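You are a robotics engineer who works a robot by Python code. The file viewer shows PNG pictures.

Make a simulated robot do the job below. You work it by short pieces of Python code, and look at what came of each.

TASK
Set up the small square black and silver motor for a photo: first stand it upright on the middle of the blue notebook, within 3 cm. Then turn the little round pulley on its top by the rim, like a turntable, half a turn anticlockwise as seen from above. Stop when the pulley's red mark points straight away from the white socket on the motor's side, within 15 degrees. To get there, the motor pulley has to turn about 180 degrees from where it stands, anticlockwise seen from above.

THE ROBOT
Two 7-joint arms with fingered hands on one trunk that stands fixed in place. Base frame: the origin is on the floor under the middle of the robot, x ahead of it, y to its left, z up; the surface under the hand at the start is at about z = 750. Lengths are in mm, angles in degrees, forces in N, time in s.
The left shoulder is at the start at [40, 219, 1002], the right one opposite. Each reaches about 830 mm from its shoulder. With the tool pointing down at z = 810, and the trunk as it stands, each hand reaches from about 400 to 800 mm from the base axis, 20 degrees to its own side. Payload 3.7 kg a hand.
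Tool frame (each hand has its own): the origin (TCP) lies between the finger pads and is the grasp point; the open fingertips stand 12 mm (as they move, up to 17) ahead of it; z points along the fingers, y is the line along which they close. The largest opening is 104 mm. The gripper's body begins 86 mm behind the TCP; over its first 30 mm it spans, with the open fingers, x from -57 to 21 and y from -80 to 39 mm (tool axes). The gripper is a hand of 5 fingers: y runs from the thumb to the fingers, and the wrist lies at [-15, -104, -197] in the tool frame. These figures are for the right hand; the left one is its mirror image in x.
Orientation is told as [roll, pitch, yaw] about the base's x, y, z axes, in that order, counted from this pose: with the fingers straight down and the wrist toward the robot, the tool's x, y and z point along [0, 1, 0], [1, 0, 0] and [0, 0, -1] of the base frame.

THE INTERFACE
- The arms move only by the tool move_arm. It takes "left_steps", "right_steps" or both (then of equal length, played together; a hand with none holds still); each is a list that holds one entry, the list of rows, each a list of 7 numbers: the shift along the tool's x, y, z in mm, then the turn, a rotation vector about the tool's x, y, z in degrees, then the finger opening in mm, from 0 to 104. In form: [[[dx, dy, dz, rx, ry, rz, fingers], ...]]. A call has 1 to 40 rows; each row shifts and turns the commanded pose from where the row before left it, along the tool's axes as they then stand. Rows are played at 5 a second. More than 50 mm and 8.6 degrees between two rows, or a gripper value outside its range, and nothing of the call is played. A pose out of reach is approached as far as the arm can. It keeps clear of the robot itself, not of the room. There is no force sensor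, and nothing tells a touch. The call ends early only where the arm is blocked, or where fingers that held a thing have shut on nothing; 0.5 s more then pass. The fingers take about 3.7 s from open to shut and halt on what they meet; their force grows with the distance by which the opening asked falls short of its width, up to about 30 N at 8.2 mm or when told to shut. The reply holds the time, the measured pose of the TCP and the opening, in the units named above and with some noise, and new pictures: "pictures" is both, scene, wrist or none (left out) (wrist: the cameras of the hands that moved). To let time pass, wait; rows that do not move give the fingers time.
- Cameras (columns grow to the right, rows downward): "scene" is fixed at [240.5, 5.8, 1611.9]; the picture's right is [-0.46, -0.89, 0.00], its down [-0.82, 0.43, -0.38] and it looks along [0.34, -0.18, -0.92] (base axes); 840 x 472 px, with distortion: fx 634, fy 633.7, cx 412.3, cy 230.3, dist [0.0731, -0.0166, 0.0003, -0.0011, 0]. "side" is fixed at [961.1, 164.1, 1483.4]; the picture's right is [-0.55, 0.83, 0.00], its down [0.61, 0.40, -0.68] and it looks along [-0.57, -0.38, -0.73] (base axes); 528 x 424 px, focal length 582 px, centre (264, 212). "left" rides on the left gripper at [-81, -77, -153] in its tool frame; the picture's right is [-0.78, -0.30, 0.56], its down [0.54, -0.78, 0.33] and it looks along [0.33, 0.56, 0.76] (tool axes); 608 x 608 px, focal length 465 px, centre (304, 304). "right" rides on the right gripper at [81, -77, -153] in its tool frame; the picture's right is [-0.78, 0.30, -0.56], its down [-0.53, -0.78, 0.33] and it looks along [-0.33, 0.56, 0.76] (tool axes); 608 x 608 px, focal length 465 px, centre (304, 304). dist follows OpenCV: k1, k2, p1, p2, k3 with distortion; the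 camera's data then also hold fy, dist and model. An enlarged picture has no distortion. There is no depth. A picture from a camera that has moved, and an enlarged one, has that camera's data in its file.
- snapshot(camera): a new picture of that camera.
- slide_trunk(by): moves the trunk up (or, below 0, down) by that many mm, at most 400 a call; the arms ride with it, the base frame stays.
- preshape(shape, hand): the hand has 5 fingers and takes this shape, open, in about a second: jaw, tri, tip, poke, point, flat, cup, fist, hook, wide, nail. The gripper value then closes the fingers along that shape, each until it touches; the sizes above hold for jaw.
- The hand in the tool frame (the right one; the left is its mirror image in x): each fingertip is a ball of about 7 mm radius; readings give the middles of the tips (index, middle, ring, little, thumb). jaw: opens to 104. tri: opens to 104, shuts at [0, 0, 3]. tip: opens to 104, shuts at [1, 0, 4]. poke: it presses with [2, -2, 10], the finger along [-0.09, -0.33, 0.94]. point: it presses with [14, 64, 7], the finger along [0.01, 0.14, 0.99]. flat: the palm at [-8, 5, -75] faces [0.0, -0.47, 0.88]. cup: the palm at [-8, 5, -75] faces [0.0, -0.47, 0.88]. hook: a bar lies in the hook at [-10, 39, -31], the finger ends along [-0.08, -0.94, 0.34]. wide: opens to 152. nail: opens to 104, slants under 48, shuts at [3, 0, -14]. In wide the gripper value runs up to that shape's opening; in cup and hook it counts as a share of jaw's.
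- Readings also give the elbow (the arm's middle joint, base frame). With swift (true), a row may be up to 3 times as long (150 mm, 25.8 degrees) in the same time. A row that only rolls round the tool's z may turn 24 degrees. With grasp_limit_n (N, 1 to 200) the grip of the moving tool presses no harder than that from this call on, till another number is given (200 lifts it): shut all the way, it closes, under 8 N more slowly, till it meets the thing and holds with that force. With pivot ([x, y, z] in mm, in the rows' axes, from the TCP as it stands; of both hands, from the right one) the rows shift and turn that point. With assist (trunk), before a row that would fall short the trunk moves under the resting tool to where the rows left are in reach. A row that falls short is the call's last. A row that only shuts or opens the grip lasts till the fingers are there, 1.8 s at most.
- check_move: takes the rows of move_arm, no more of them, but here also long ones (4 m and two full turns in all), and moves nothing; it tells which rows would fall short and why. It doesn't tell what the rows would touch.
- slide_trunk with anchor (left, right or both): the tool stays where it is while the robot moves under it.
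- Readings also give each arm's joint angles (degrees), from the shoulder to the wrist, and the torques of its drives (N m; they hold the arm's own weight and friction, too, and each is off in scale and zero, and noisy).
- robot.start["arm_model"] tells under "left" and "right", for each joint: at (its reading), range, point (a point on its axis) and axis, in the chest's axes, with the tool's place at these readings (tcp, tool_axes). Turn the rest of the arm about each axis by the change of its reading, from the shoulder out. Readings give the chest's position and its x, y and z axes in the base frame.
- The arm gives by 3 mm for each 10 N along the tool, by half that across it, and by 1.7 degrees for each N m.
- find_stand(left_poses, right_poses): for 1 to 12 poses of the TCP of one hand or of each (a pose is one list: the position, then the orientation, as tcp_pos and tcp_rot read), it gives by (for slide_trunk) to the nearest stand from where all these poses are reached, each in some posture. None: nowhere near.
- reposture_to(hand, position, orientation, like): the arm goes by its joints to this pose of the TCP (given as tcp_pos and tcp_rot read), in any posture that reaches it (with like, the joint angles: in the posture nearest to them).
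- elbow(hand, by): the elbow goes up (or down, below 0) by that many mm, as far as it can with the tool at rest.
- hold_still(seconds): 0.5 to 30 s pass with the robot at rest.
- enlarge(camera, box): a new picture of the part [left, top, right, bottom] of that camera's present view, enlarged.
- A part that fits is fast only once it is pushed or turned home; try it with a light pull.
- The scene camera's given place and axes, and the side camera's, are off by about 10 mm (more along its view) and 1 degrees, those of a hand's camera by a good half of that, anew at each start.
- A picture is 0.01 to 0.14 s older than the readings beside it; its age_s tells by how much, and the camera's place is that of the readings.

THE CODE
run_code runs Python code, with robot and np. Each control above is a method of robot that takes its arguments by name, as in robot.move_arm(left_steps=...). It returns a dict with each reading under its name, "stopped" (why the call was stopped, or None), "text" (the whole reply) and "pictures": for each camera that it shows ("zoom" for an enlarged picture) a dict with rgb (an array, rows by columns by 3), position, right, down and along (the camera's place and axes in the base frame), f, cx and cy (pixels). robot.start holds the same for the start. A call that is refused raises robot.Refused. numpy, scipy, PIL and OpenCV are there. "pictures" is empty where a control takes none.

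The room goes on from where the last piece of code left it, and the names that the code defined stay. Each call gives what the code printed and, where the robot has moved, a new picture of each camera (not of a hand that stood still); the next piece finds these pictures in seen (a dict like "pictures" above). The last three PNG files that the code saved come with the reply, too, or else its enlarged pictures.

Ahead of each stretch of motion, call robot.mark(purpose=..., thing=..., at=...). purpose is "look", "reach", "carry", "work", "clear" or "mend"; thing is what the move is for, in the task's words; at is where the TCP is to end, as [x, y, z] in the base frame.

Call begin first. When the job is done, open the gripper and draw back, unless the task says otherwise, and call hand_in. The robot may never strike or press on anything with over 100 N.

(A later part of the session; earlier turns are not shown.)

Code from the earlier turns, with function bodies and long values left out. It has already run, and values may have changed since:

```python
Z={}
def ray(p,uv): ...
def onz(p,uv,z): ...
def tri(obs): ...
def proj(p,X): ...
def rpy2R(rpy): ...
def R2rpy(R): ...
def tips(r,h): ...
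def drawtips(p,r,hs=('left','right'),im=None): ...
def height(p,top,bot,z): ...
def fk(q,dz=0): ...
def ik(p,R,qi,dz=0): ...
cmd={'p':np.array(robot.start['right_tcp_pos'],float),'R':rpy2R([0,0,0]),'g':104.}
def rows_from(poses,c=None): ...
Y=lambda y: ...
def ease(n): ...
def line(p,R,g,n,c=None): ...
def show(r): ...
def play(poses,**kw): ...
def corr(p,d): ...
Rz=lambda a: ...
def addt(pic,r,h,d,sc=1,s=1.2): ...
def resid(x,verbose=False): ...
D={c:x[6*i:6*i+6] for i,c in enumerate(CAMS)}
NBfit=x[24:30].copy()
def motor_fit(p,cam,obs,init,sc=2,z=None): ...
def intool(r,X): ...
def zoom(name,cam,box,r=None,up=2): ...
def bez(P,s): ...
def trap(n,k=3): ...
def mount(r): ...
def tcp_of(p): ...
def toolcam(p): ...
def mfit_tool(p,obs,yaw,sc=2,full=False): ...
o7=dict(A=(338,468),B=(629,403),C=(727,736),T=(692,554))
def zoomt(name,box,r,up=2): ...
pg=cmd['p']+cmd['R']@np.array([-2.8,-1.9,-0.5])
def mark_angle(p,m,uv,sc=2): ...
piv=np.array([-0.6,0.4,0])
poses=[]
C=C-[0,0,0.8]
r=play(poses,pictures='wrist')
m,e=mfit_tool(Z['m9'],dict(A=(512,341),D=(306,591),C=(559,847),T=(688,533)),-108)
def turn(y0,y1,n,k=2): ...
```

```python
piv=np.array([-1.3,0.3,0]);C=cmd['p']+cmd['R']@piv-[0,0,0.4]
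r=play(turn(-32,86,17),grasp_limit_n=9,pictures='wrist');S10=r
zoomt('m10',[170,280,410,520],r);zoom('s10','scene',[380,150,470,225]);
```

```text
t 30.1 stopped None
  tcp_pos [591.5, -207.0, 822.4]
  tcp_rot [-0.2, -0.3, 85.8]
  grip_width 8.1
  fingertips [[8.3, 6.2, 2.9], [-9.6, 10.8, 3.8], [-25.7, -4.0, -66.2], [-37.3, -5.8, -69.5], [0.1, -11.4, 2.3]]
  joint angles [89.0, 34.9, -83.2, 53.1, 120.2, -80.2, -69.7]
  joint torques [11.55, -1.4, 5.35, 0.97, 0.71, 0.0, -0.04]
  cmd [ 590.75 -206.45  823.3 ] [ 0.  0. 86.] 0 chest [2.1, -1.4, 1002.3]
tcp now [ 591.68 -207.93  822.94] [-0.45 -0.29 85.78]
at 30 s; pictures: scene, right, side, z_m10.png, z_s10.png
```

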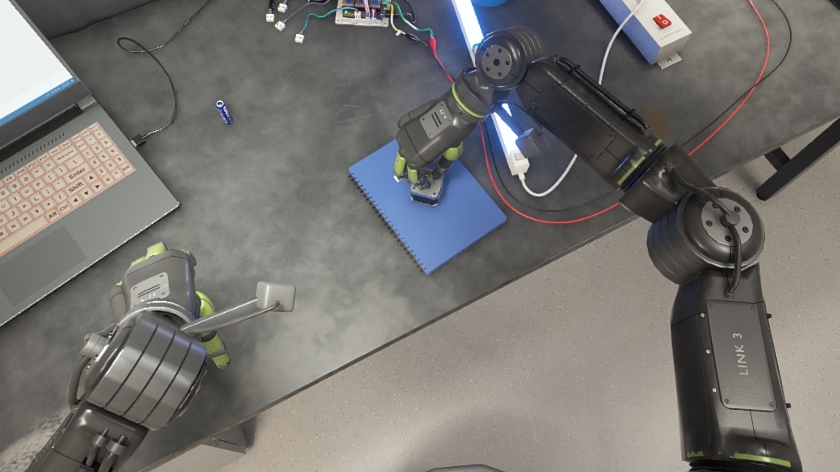

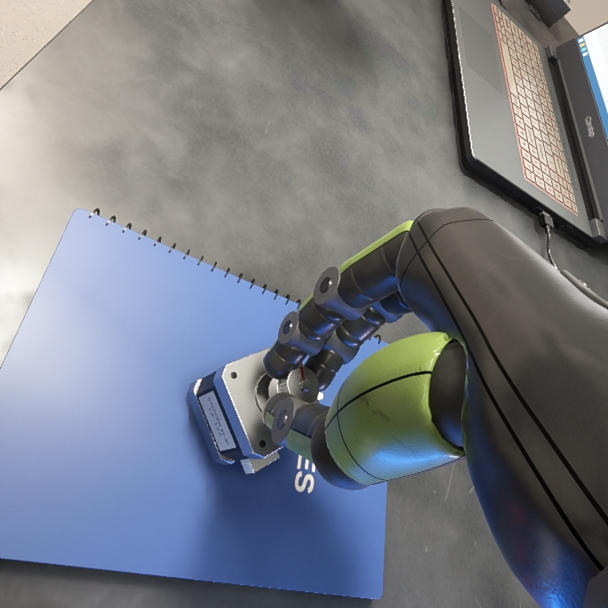

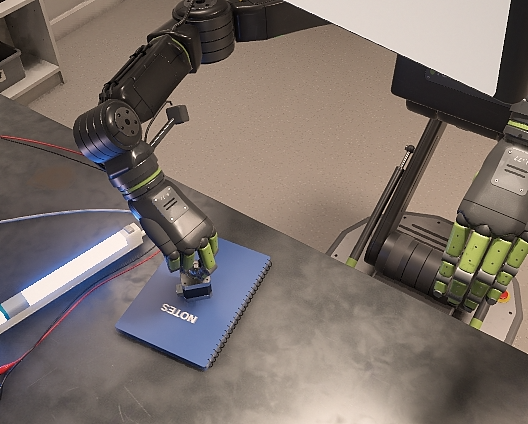

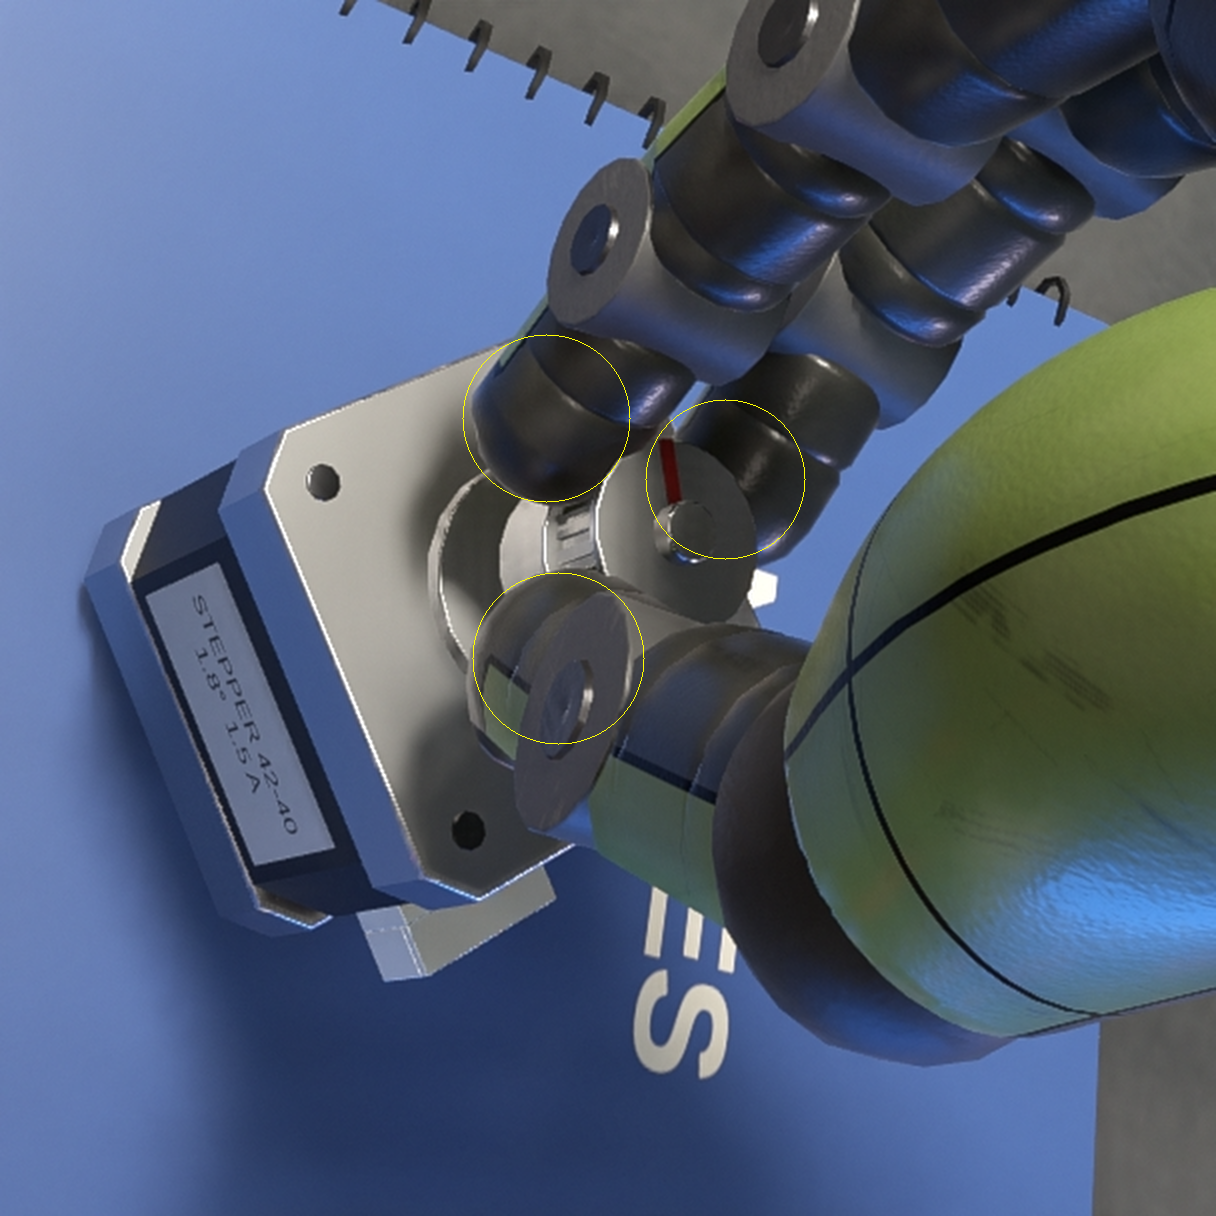

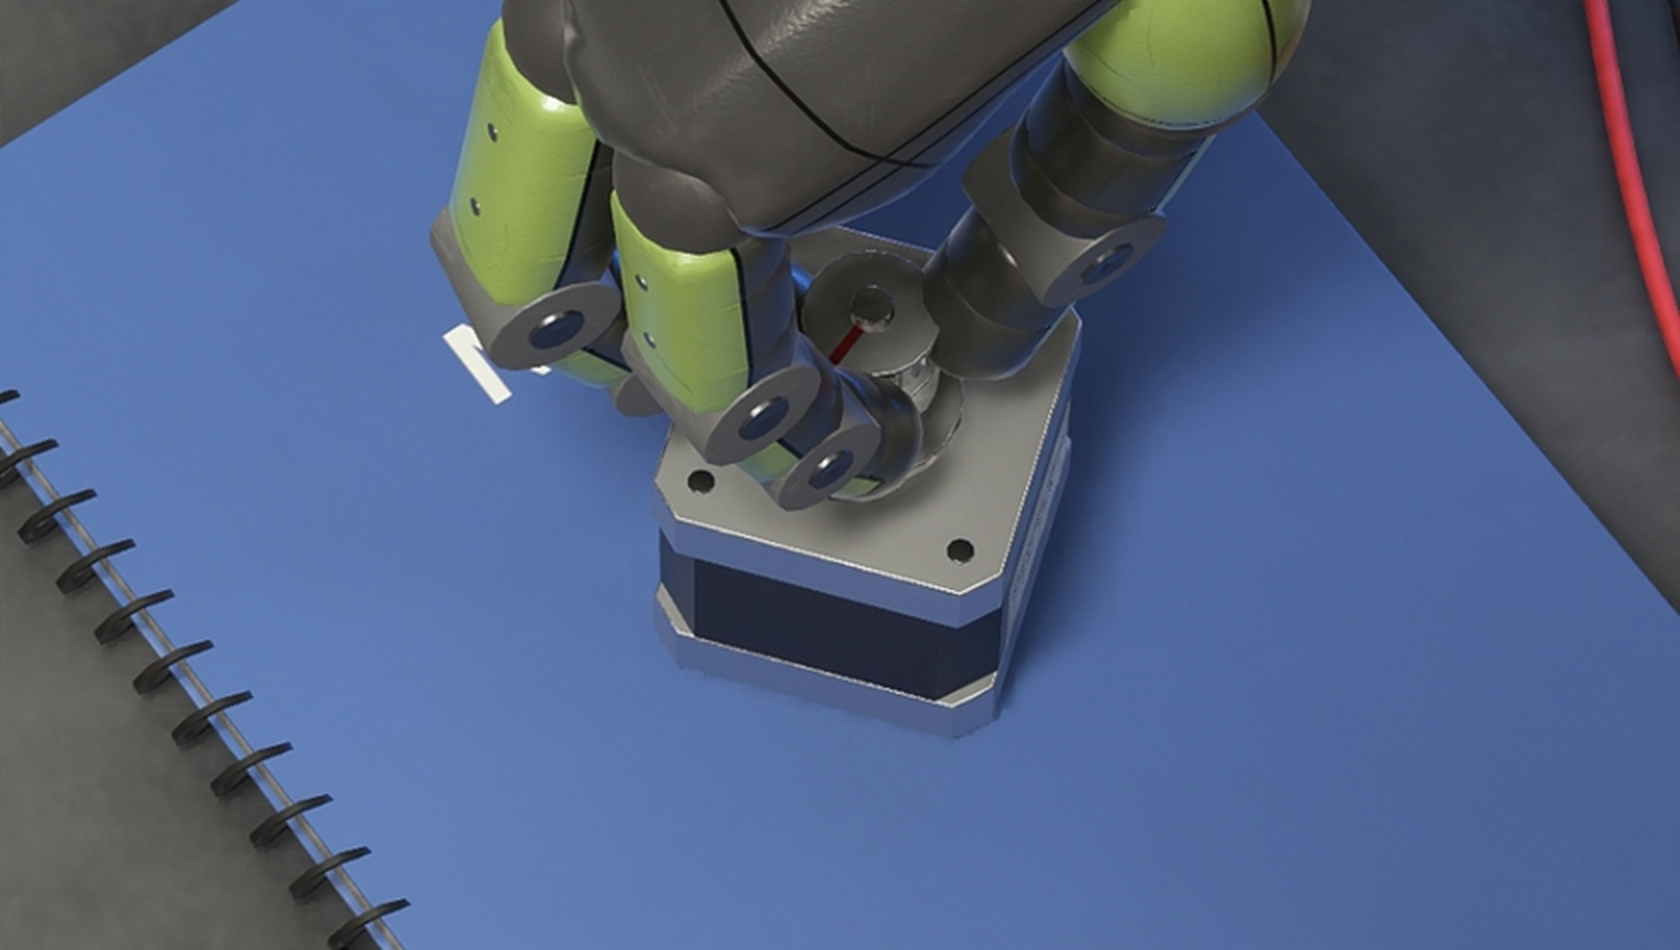

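```python
m,e=mfit_tool(Z['m10'],dict(C=(322,482),B=(468,830),T=(692,531)),140);ang=mark_angle(Z['m10'],m,(666,440));print(m,e,ang)
rest=180-ang[0];print(rest)
assert 8<rest<24
poses=turn(86,86+min(rest,21),5)
t=robot.check_move(right_steps=[rows_from(poses)])['text'];print(t)
assert t.startswith('every')
r=play(poses,pictures='wrist');S11=r
zoomt('m11',[170,280,410,520],r);zoom('s11','scene',[380,150,470,225]);
```

```text
[ -3.54   0.47  19.06 140.01] 0.35 (160.1, 7.7)
19.900000000000006
every row is in reach
right fingertips at the last pose, as now bent (base frame): [[581.0, -202.0, 819.0], [597.0, -194.0, 818.0], [616.0, -204.0, 888.0], [628.0, -203.0, 892.0], [594.0, -218.0, 820.0]]
t 31.5 stopped None
  tcp_pos [589.9, -206.2, 821.7]
  tcp_rot [-0.4, -0.7, 105.7]
  grip_width 8.6
  fingertips [[8.3, 6.2, 2.9], [-10.1, 11.2, 3.2], [-25.7, -4.0, -66.2], [-37.3, -5.8, -69.5], [0.1, -11.4, 2.3]]
  joint angles [89.5, 23.6, -81.5, 32.2, 120.4, -97.4, -93.7]
  joint torques [11.98, -0.68, 3.37, 1.36, 0.56, -0.29, 0.01]
  cmd [ 590.9  -206.88  823.3 ] [  0.    0.  105.9] 0 chest [2.1, -1.2, 1002.3]
tcp now [ 589.96 -205.64  822.9 ] [ -0.33  -0.69 105.74]
at 31 s; pictures: scene, right, side, z_m11.png, z_s11.png
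```

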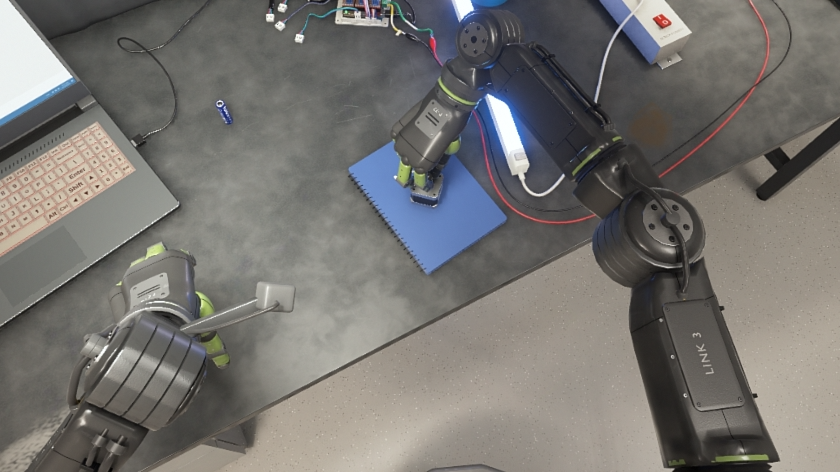

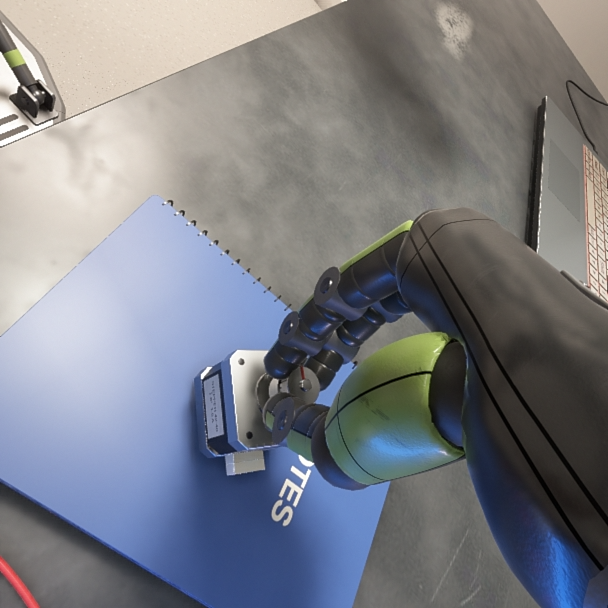

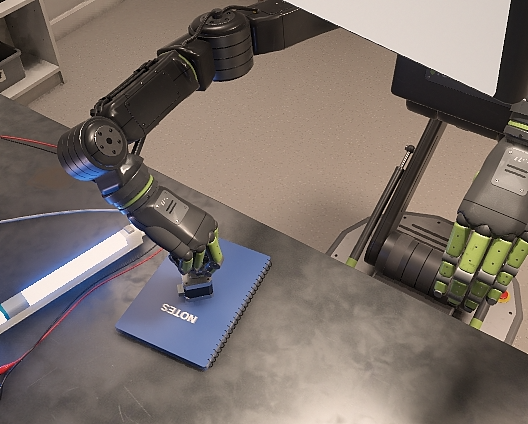

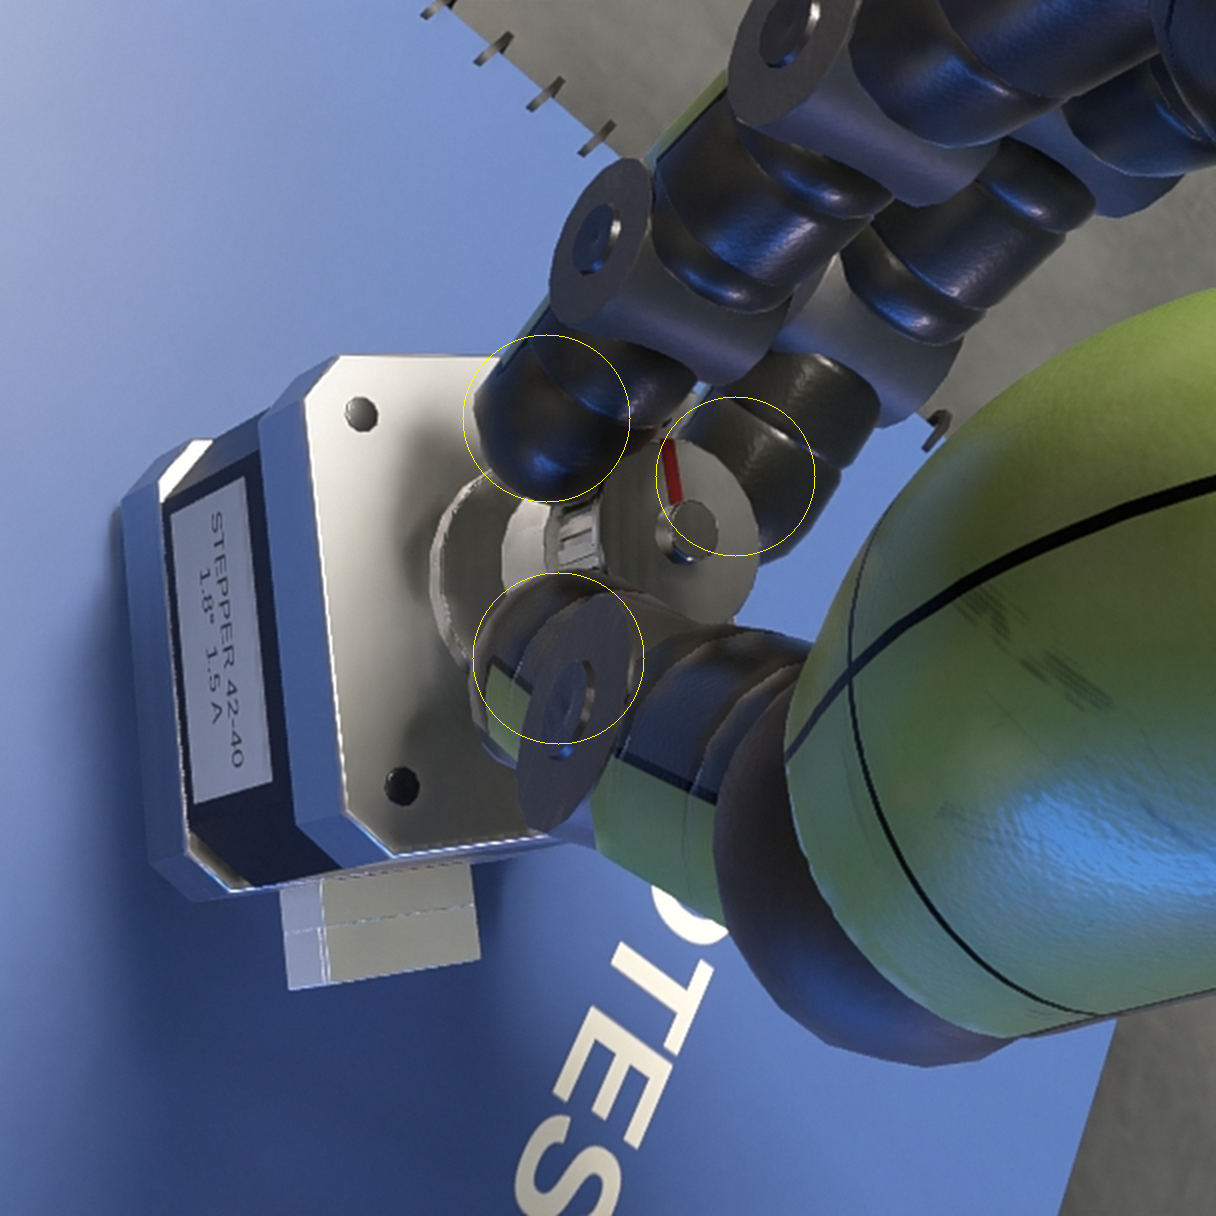

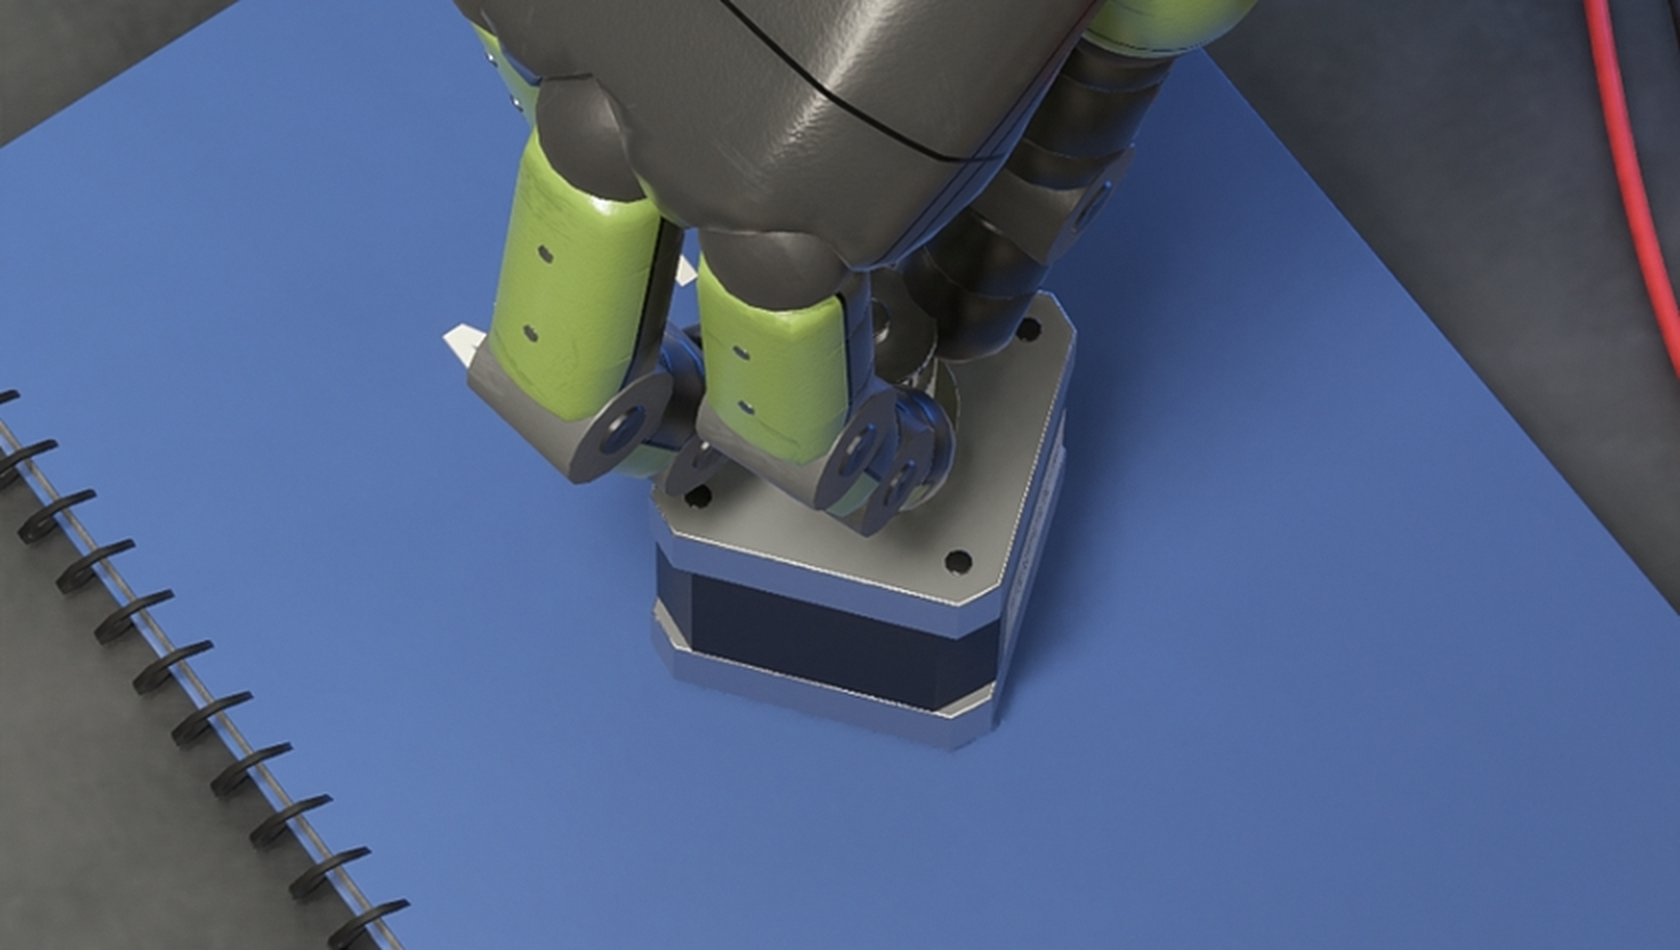

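```python
m,e=mfit_tool(Z['m11'],dict(C=(361,413),B=(402,786),T=(694,530)),120);ang=mark_angle(Z['m11'],m,(669,440));print(m,e,ang)
assert abs(abs(ang[0])-180)<6
robot.mark(purpose='clear',thing='little round pulley on the motor',at=[500,-290,970])
r=play([(cmd['p'],cmd['R'],38)],pictures='wrist');S12=r
zoomt('m12',[170,280,410,520],r)
```

```text
[ -3.53   0.43  18.69 121.38] 0.16 (178.2, 7.7)
t 33.0 stopped None
  tcp_pos [589.9, -205.4, 822.4]
  tcp_rot [0.1, -0.3, 105.7]
  grip_width 39.3
  fingertips [[8.5, 26.0, 3.6], [-8.5, 27.4, 3.6], [-25.2, -6.0, -56.2], [-36.1, -7.7, -63.0], [-0.5, -26.6, 1.3]]
  joint angles [89.5, 23.6, -81.7, 32.4, 120.1, -97.4, -93.4]
  joint torques [13.45, 0.1, 4.43, 0.9, 0.83, -0.07, -0.01]
  cmd [ 590.9  -206.88  823.3 ] [  0.    0.  105.9] 38 chest [2.3, -1.2, 1002.3]
tcp now [ 590.46 -206.06  822.58] [ -0.01  -0.35 105.7 ]
at 33 s; pictures: scene, right, side, z_m12.png
```

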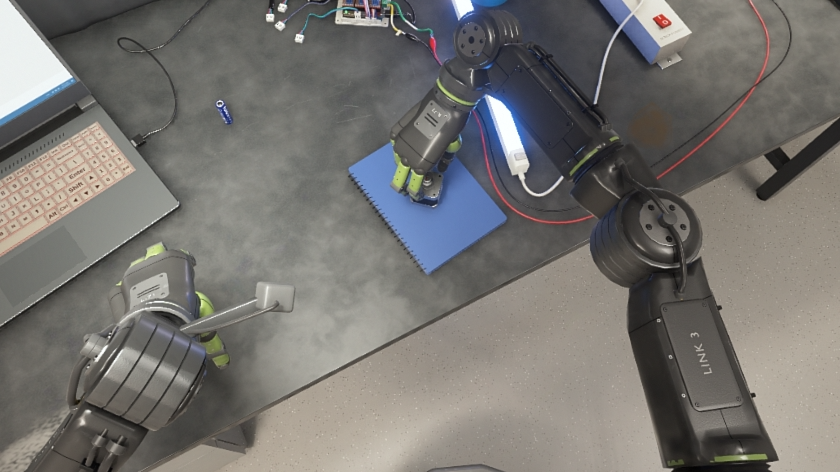

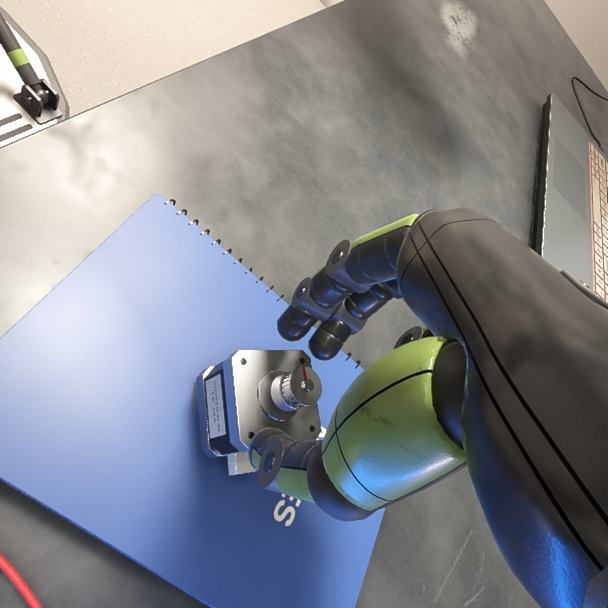

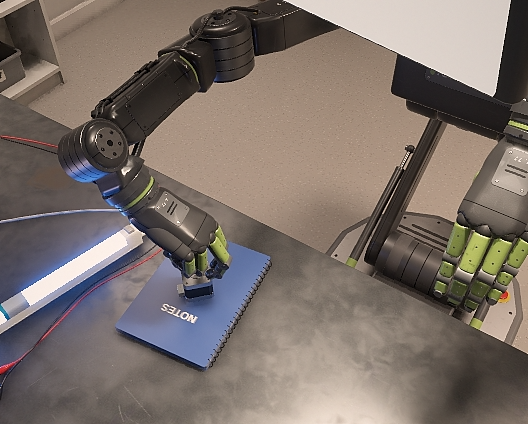

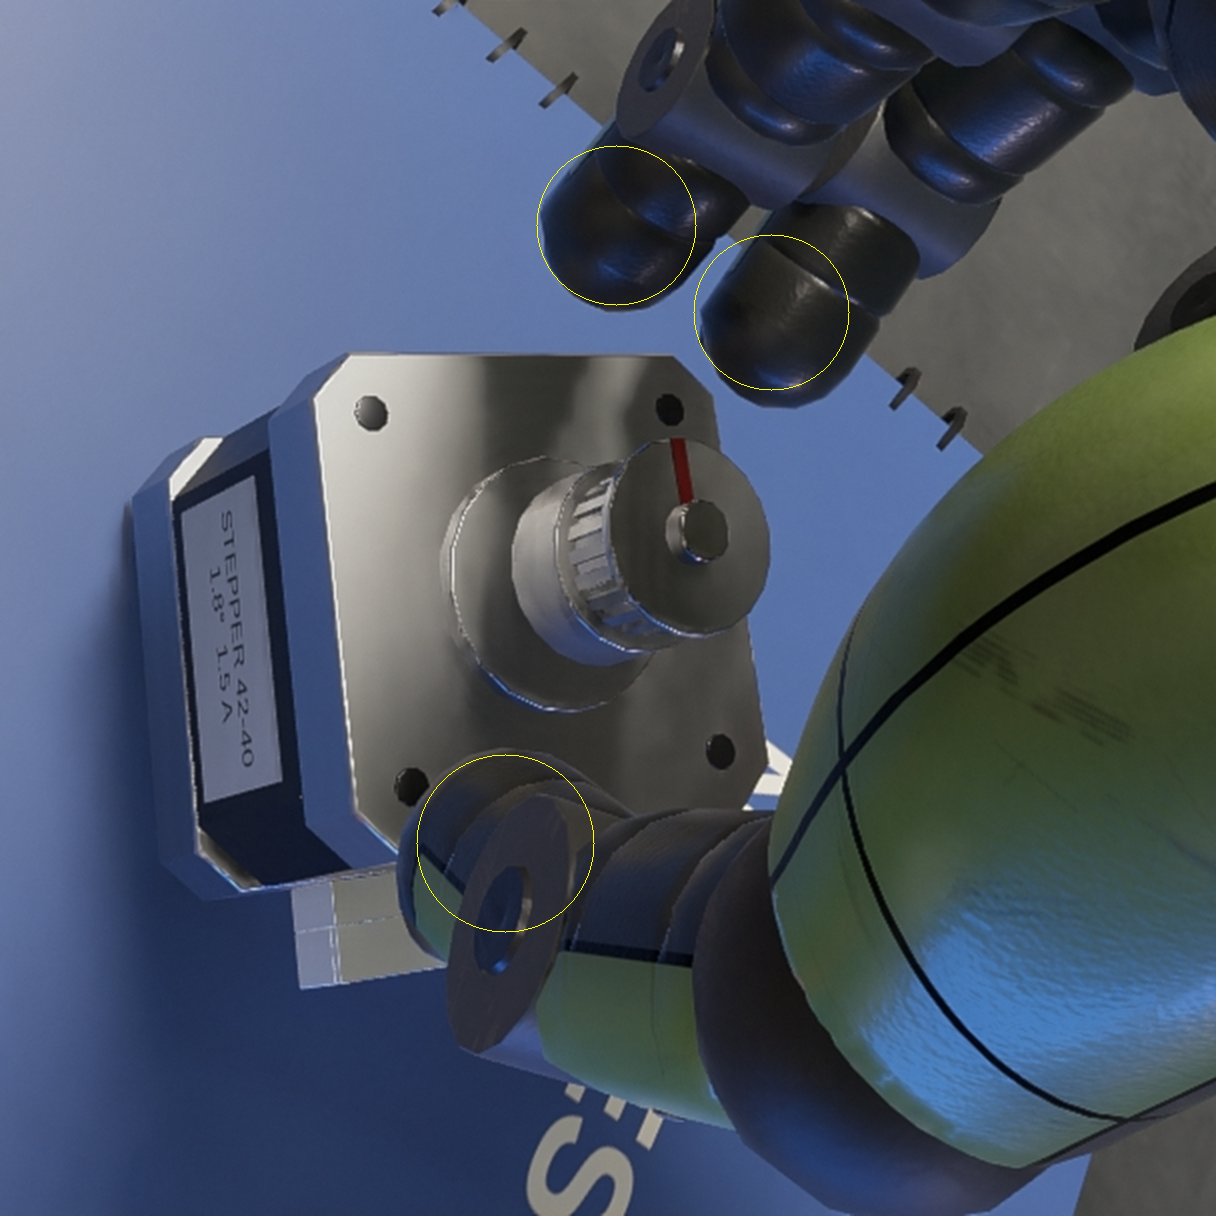

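```python
m,e=mfit_tool(Z['m12'],dict(C=(371,412),B=(411,786),D=(670,409),A=(720,751),T=(704,530)),120);print(m,e,mark_angle(Z['m12'],m,(678,440)))
a=cmd['p'].copy();b=np.array([500,-290,970.])
poses=[(bez([a,a+[0,0,90],b+[30,30,-20],b],s),Y(105.9-55.9*s),38+(104-38)*(i+1)/13) for i,s in enumerate(ease(13))]
t=robot.check_move(right_steps=[rows_from(poses)])['text'];print(t)
assert t.startswith('every')
r=play(poses)
zoom('sf','scene',[330,110,520,285],up=1);zoom('sg','scene',[390,155,465,220],up=1);zoom('df','side',[160,245,230,315],up=2);
```

```text
[ -4.09   0.58  18.11 121.09] 0.2 (179.1, 7.7)
every row is in reach
right fingertips at the last pose, as now bent (base frame): [[510.0, -264.0, 964.0], [524.0, -275.0, 965.0], [515.0, -311.0, 1025.0], [522.0, -319.0, 1031.0], [482.0, -311.0, 966.0]]
t 36.5 stopped None
  tcp_pos [501.1, -292.0, 967.9]
  tcp_rot [0.1, -0.1, 50.1]
  grip_width 103.8
  fingertips [[8.7, 58.2, 3.3], [-7.9, 58.9, 3.6], [-25.9, -6.9, -56.3], [-37.3, -7.8, -62.0], [0.3, -59.2, 2.5]]
  joint angles [108.9, 62.5, -85.3, 88.9, 112.0, -76.7, -20.6]
  joint torques [8.89, -4.58, 7.16, -0.48, 0.31, 0.8, 0.01]
  cmd [ 500. -290.  970.] [ 0.  0. 50.] 104.0 chest [2.0, -1.2, 1000.7]
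at 37 s; pictures: scene, right, side, z_sf.png, z_sg.png, z_df.png
```

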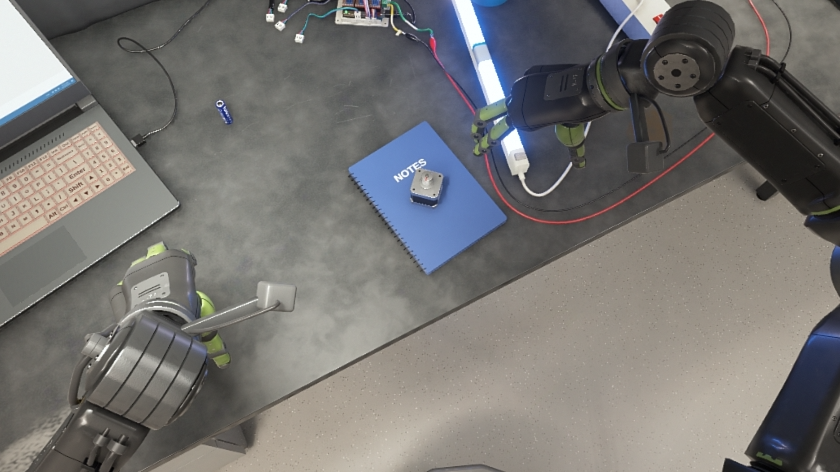

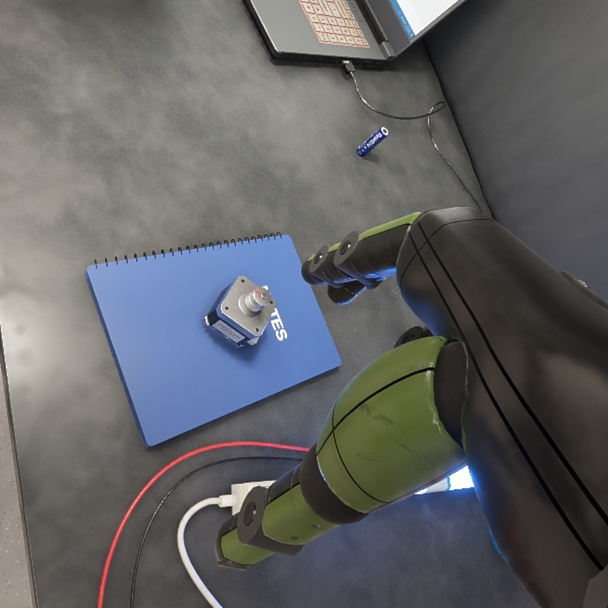

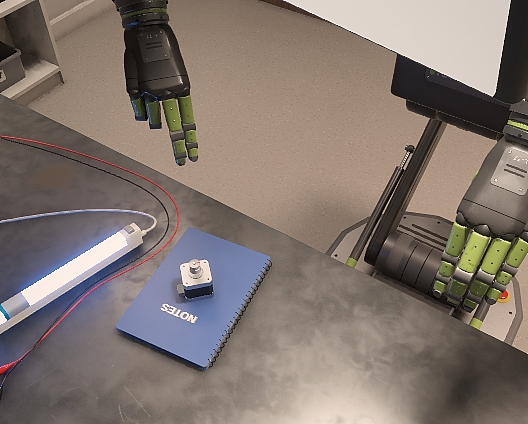

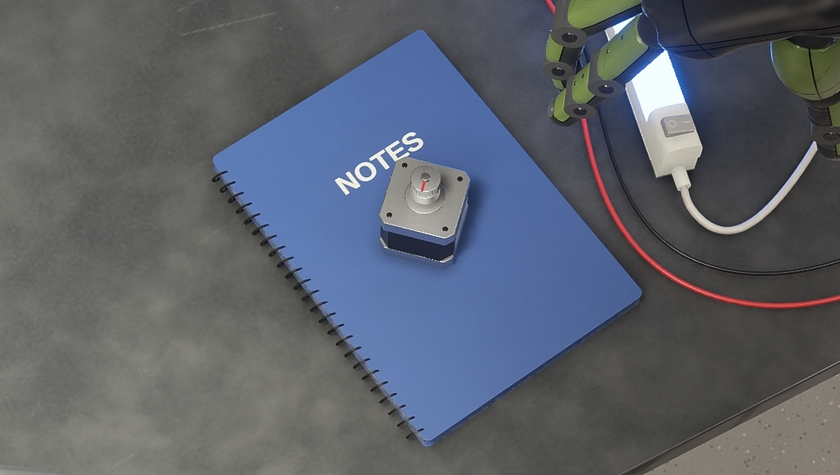

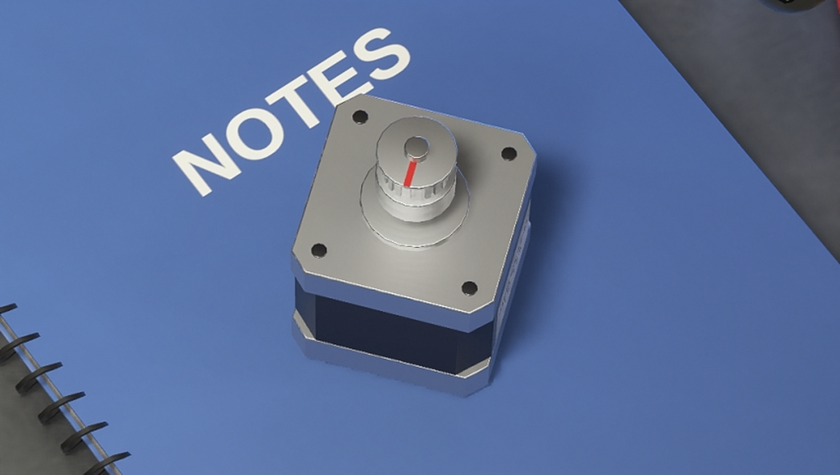

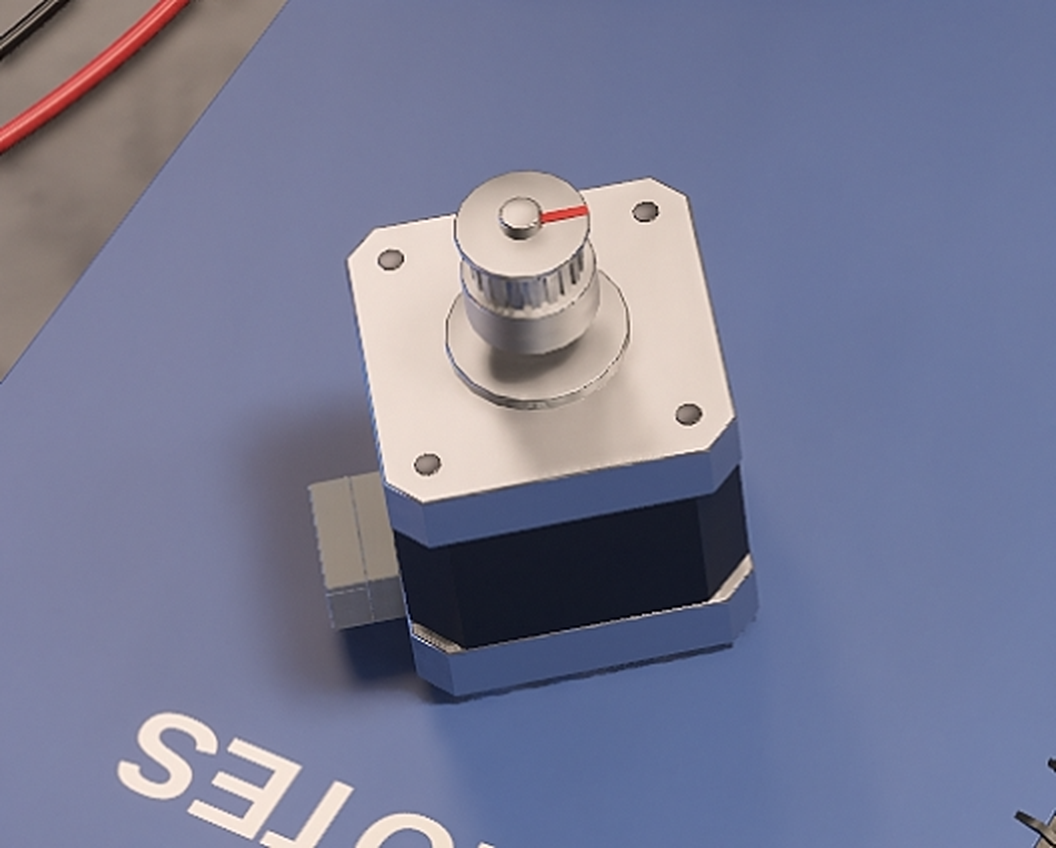

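```python
for pic,cam,obs,mk,sc in [('sg','scene',dict(A=(360,117),B=(509,154),C=(469,288),D=(319,250),T=(416,146)),(407,186),1),('df','side',dict(A=(427,464),B=(390,259),C=(645,211),D=(688,413),T=(520,213)),(586,211),2)]:
    m,e=motor_fit(Z[pic],cam,obs,[592,-207,803,-44],sc=sc,z=803)
    d=Rz(m[3]).T@(onz(corr(Z[pic],D[cam]),np.array(mk)/sc,m[2]+22.1)-m[:3])
    print(pic,m,round(e,2),'off middle',np.linalg.norm(m[:2]-NBfit[:2]).round(1),'mark',np.degrees(np.arctan2(d[1],d[0])).round(1))
```

```text
sg [ 592.76 -205.66  802.99  -43.42] 0.58 off middle 3.4 mark -178.2
df [ 592.94 -205.9   803.    -43.2 ] 0.32 off middle 3.1 mark 179.0
at 37 s; pictures: none, as the robot has not moved
```

Request:
hand_in()

```text
Handed in.
```

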